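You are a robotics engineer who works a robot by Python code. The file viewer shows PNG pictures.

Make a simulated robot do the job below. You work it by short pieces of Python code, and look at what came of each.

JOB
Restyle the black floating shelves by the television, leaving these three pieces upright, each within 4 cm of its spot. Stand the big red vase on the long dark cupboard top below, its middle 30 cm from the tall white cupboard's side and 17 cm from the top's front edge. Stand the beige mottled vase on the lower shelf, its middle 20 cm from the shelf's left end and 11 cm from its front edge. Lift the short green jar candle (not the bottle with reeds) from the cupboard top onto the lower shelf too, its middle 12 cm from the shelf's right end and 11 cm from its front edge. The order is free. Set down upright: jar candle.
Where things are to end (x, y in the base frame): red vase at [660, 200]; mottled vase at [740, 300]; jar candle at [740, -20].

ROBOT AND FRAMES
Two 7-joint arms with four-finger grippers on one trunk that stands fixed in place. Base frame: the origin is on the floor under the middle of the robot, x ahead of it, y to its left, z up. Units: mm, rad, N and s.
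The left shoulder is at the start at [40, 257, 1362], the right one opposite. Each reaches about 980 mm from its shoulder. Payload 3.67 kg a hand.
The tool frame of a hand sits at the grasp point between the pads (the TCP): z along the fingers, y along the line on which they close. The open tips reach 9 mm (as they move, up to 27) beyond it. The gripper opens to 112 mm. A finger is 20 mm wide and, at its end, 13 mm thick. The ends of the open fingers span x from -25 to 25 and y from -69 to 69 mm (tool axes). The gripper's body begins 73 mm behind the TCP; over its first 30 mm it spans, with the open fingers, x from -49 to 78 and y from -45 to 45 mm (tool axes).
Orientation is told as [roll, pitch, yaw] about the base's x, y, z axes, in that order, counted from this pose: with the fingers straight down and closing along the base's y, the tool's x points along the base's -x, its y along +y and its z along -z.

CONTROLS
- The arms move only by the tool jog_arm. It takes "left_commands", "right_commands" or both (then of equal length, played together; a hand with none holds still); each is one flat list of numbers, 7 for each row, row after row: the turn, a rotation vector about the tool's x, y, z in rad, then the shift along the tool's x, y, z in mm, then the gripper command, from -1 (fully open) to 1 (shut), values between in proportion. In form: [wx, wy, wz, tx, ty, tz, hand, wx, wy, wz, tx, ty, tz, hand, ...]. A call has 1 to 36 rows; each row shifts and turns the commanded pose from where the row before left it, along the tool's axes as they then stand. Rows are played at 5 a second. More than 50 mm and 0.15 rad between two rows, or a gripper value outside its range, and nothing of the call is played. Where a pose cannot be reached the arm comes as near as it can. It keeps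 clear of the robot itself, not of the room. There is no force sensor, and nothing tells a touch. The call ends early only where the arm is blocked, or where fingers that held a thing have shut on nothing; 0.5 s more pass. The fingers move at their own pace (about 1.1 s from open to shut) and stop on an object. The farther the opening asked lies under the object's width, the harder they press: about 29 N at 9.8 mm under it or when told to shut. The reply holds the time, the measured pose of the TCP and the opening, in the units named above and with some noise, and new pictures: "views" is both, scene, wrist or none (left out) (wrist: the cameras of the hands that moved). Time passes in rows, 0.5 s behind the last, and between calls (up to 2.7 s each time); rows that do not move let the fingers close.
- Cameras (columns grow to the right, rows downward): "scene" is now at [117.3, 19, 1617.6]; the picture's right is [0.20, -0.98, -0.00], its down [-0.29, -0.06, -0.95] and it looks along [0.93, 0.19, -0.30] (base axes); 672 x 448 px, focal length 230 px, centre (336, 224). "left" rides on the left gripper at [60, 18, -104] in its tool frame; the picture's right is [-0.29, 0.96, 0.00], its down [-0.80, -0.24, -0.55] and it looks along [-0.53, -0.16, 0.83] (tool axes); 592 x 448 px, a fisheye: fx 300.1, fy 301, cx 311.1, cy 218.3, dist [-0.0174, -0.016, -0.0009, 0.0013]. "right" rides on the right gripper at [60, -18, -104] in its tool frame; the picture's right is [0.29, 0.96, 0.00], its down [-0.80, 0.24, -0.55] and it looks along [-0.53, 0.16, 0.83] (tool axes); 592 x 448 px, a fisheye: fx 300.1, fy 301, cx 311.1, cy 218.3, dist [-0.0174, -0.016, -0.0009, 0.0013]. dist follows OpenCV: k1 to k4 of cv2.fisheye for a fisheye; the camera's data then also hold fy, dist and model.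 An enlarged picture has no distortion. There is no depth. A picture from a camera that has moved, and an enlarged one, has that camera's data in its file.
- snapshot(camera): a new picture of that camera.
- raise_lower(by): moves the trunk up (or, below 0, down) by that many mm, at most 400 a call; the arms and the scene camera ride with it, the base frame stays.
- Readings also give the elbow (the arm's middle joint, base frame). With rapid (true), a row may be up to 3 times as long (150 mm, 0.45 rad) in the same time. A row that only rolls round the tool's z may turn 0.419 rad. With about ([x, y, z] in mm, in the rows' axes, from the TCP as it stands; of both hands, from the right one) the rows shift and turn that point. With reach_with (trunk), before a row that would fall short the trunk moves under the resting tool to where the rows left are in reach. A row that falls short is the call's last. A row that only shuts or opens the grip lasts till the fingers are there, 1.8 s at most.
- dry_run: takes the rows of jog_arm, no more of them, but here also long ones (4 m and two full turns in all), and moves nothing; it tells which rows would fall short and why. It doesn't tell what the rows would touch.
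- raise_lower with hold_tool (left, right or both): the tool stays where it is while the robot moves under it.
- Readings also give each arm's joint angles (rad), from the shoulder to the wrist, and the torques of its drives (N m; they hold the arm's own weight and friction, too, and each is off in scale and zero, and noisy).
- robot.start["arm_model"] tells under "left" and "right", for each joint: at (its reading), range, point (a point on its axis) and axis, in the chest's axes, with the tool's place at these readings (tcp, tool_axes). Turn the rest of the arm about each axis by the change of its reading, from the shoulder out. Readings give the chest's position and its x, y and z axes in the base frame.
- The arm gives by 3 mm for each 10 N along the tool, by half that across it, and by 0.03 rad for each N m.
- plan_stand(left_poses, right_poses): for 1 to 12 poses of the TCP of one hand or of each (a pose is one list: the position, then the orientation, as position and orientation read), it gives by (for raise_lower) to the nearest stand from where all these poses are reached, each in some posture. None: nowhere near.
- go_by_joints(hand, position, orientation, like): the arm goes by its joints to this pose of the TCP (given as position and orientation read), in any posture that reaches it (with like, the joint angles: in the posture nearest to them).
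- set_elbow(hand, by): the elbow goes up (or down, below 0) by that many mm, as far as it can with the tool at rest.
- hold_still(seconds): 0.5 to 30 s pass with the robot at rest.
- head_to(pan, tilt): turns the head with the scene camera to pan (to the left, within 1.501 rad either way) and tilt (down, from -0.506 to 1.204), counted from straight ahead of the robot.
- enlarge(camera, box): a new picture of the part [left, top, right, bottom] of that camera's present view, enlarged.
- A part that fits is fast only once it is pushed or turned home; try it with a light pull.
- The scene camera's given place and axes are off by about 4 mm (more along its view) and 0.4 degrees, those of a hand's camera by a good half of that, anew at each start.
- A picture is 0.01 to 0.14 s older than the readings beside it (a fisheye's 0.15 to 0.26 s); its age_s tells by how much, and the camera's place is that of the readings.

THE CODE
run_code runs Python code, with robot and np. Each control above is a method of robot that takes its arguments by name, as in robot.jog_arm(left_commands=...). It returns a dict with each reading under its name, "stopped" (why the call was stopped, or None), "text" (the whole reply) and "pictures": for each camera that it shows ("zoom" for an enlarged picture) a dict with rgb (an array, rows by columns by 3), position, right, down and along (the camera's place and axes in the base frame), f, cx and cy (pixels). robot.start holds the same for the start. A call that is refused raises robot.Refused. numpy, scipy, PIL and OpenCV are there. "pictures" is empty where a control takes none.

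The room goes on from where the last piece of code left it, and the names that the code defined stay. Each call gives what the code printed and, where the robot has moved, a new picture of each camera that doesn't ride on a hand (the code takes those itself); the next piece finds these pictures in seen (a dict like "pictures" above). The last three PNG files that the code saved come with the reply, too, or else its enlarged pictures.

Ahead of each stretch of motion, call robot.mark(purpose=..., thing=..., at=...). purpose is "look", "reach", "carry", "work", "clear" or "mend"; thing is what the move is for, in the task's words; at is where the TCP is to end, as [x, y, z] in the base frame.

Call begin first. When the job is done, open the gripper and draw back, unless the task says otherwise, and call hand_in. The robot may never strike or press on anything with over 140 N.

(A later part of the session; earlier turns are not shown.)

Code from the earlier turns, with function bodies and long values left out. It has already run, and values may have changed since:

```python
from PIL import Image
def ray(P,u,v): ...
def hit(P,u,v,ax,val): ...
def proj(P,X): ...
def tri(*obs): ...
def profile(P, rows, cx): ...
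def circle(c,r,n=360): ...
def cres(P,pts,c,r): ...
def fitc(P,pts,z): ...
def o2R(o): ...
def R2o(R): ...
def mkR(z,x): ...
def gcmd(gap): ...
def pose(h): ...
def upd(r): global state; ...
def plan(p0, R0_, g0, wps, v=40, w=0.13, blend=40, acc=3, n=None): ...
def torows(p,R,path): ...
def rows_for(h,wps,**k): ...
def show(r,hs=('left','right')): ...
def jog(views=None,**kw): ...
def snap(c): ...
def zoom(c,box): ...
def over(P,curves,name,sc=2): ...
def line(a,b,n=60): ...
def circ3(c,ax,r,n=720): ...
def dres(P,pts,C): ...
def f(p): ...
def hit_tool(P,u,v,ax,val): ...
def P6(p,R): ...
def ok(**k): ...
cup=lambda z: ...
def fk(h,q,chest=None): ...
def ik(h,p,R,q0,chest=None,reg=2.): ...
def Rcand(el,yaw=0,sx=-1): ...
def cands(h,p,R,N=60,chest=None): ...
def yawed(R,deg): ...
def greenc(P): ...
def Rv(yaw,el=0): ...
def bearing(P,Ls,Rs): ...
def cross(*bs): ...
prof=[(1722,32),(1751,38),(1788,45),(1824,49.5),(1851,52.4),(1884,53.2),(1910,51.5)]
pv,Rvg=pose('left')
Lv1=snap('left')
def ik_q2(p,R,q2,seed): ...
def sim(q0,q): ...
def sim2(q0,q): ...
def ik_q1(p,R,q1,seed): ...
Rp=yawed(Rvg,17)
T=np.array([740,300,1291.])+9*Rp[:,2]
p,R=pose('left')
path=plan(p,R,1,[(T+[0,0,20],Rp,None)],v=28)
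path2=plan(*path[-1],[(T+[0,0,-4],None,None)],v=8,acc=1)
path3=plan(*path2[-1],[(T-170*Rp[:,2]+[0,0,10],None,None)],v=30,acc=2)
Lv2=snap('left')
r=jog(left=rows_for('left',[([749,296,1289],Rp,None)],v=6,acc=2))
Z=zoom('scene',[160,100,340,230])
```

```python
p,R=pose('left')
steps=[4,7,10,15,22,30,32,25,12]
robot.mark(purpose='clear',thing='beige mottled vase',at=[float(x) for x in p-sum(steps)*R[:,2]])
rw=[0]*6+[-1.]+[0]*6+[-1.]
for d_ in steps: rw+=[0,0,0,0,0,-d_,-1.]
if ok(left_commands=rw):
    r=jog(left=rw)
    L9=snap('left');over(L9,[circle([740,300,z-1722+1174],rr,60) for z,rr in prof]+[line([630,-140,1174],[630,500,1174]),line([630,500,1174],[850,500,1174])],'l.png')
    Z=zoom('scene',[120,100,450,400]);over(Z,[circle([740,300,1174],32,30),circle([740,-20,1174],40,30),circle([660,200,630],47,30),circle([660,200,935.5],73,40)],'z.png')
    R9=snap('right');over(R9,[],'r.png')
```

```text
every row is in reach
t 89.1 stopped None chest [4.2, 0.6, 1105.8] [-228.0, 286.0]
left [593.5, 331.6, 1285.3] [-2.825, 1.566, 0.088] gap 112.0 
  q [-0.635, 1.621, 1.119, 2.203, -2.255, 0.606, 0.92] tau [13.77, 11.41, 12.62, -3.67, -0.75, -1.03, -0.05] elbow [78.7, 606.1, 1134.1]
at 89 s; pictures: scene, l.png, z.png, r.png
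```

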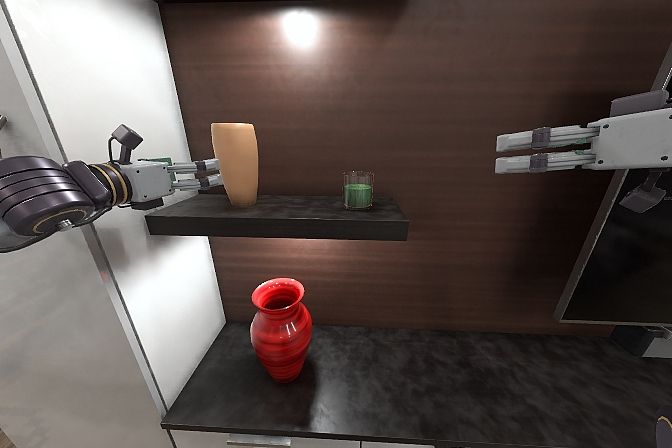

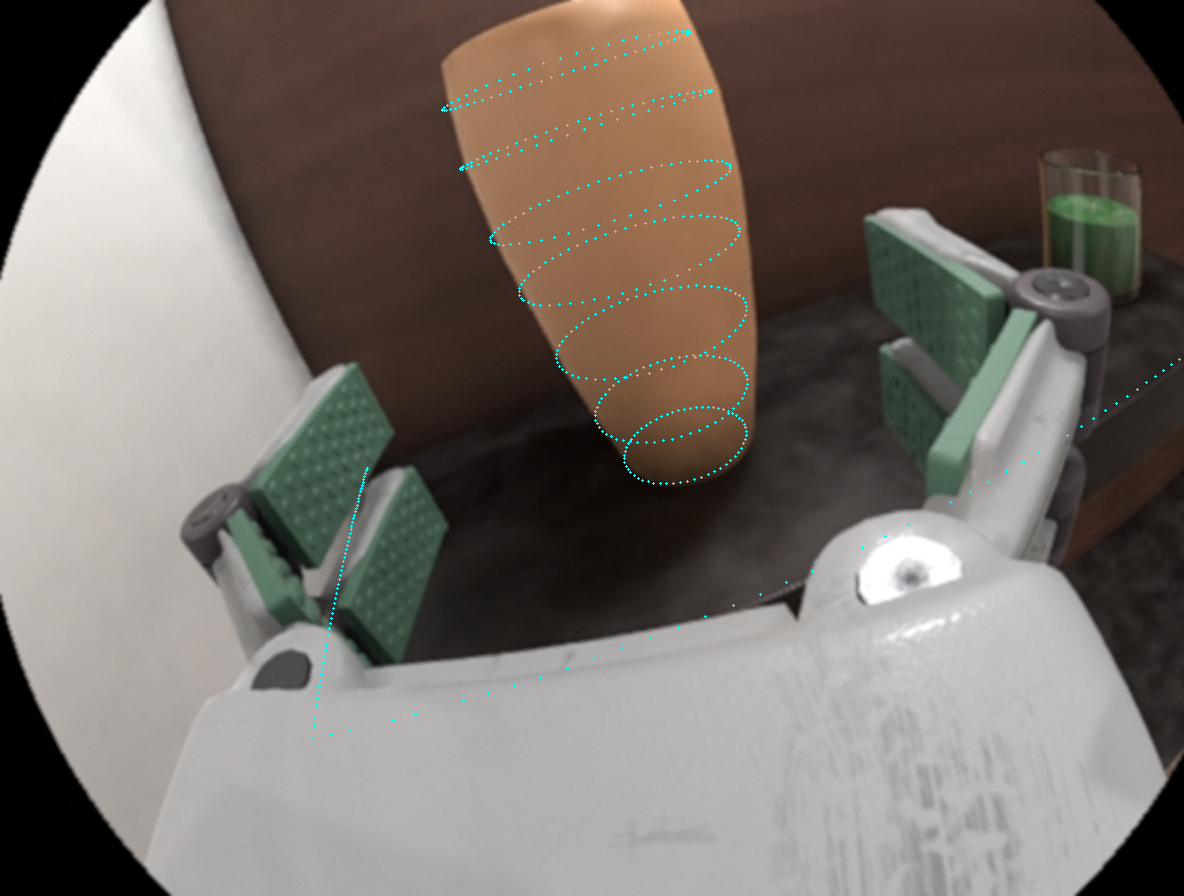

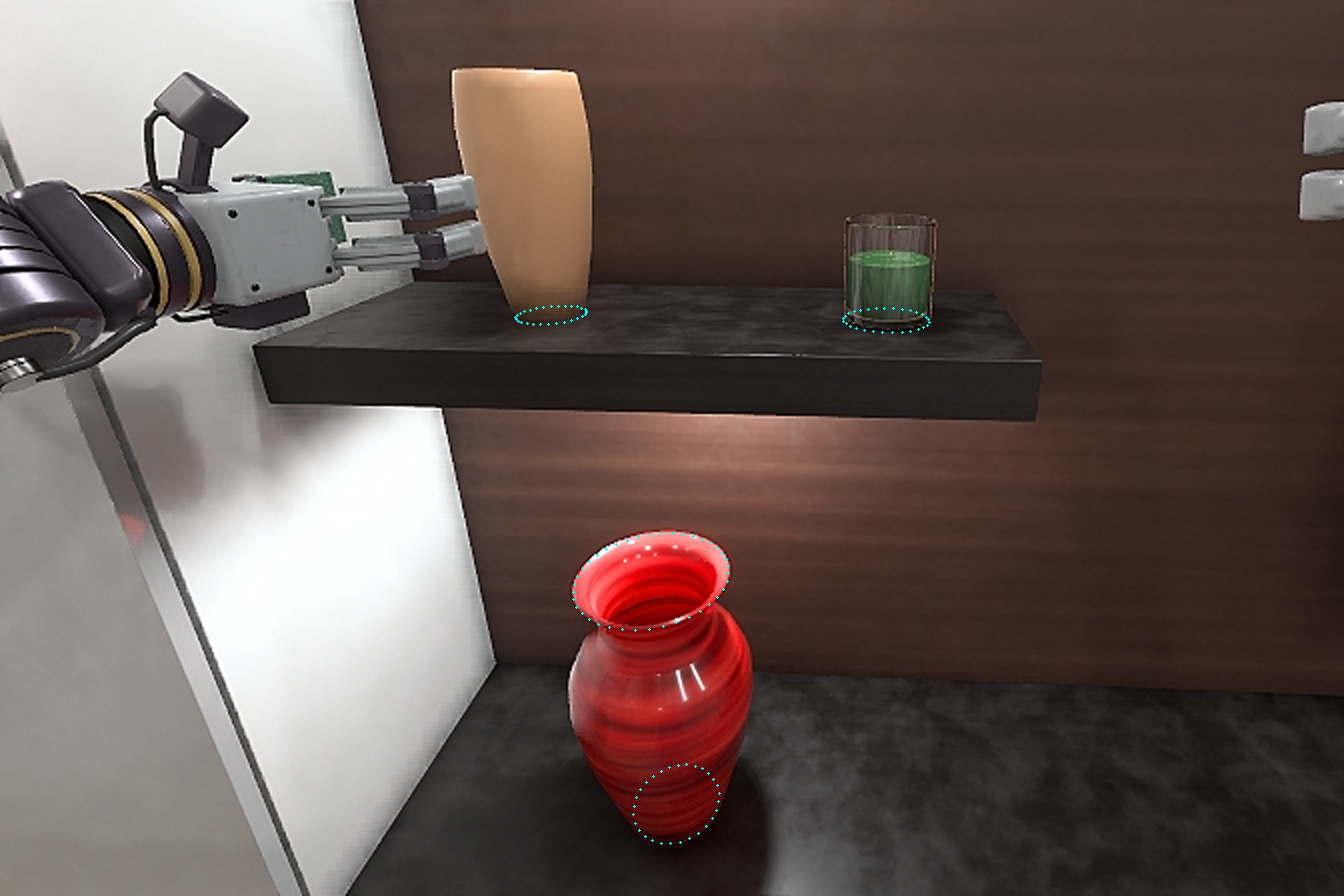

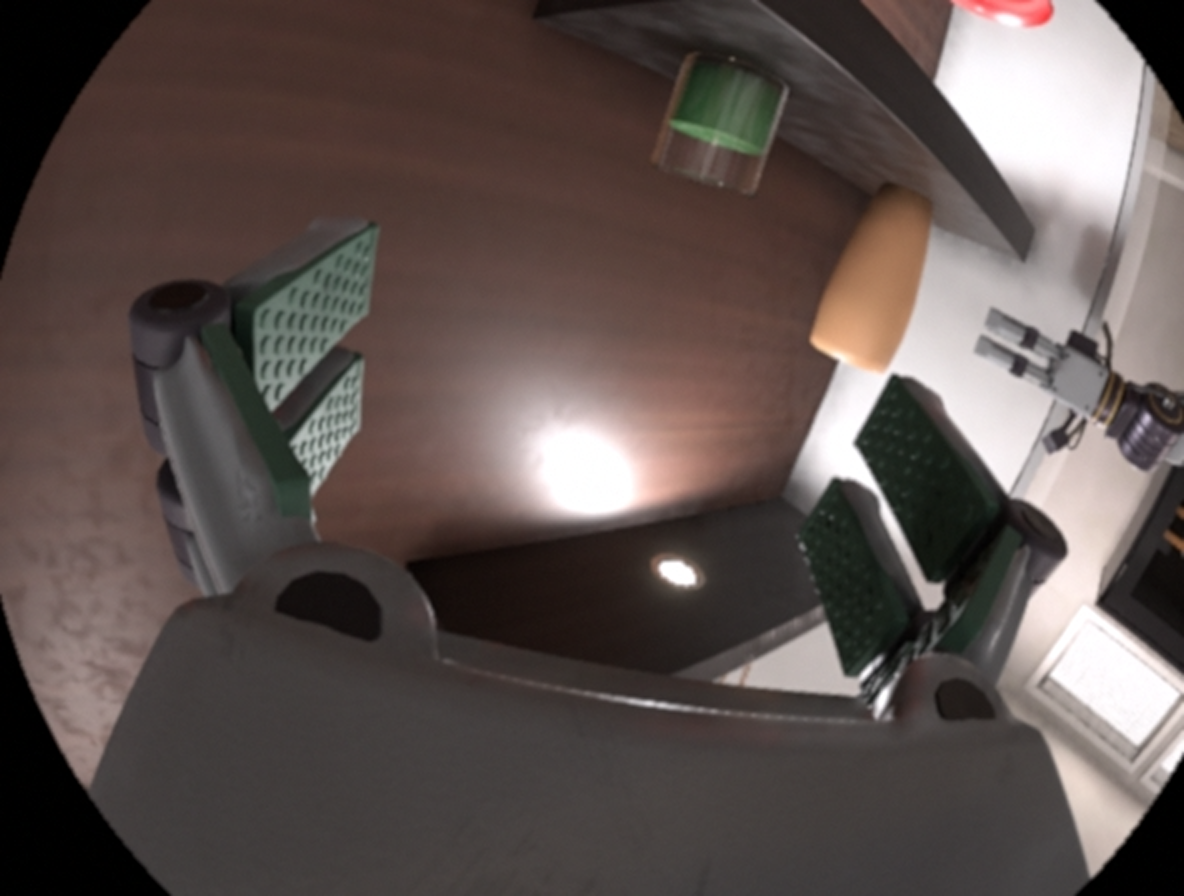

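Request:
hand_in()

```text
Handed in.
```

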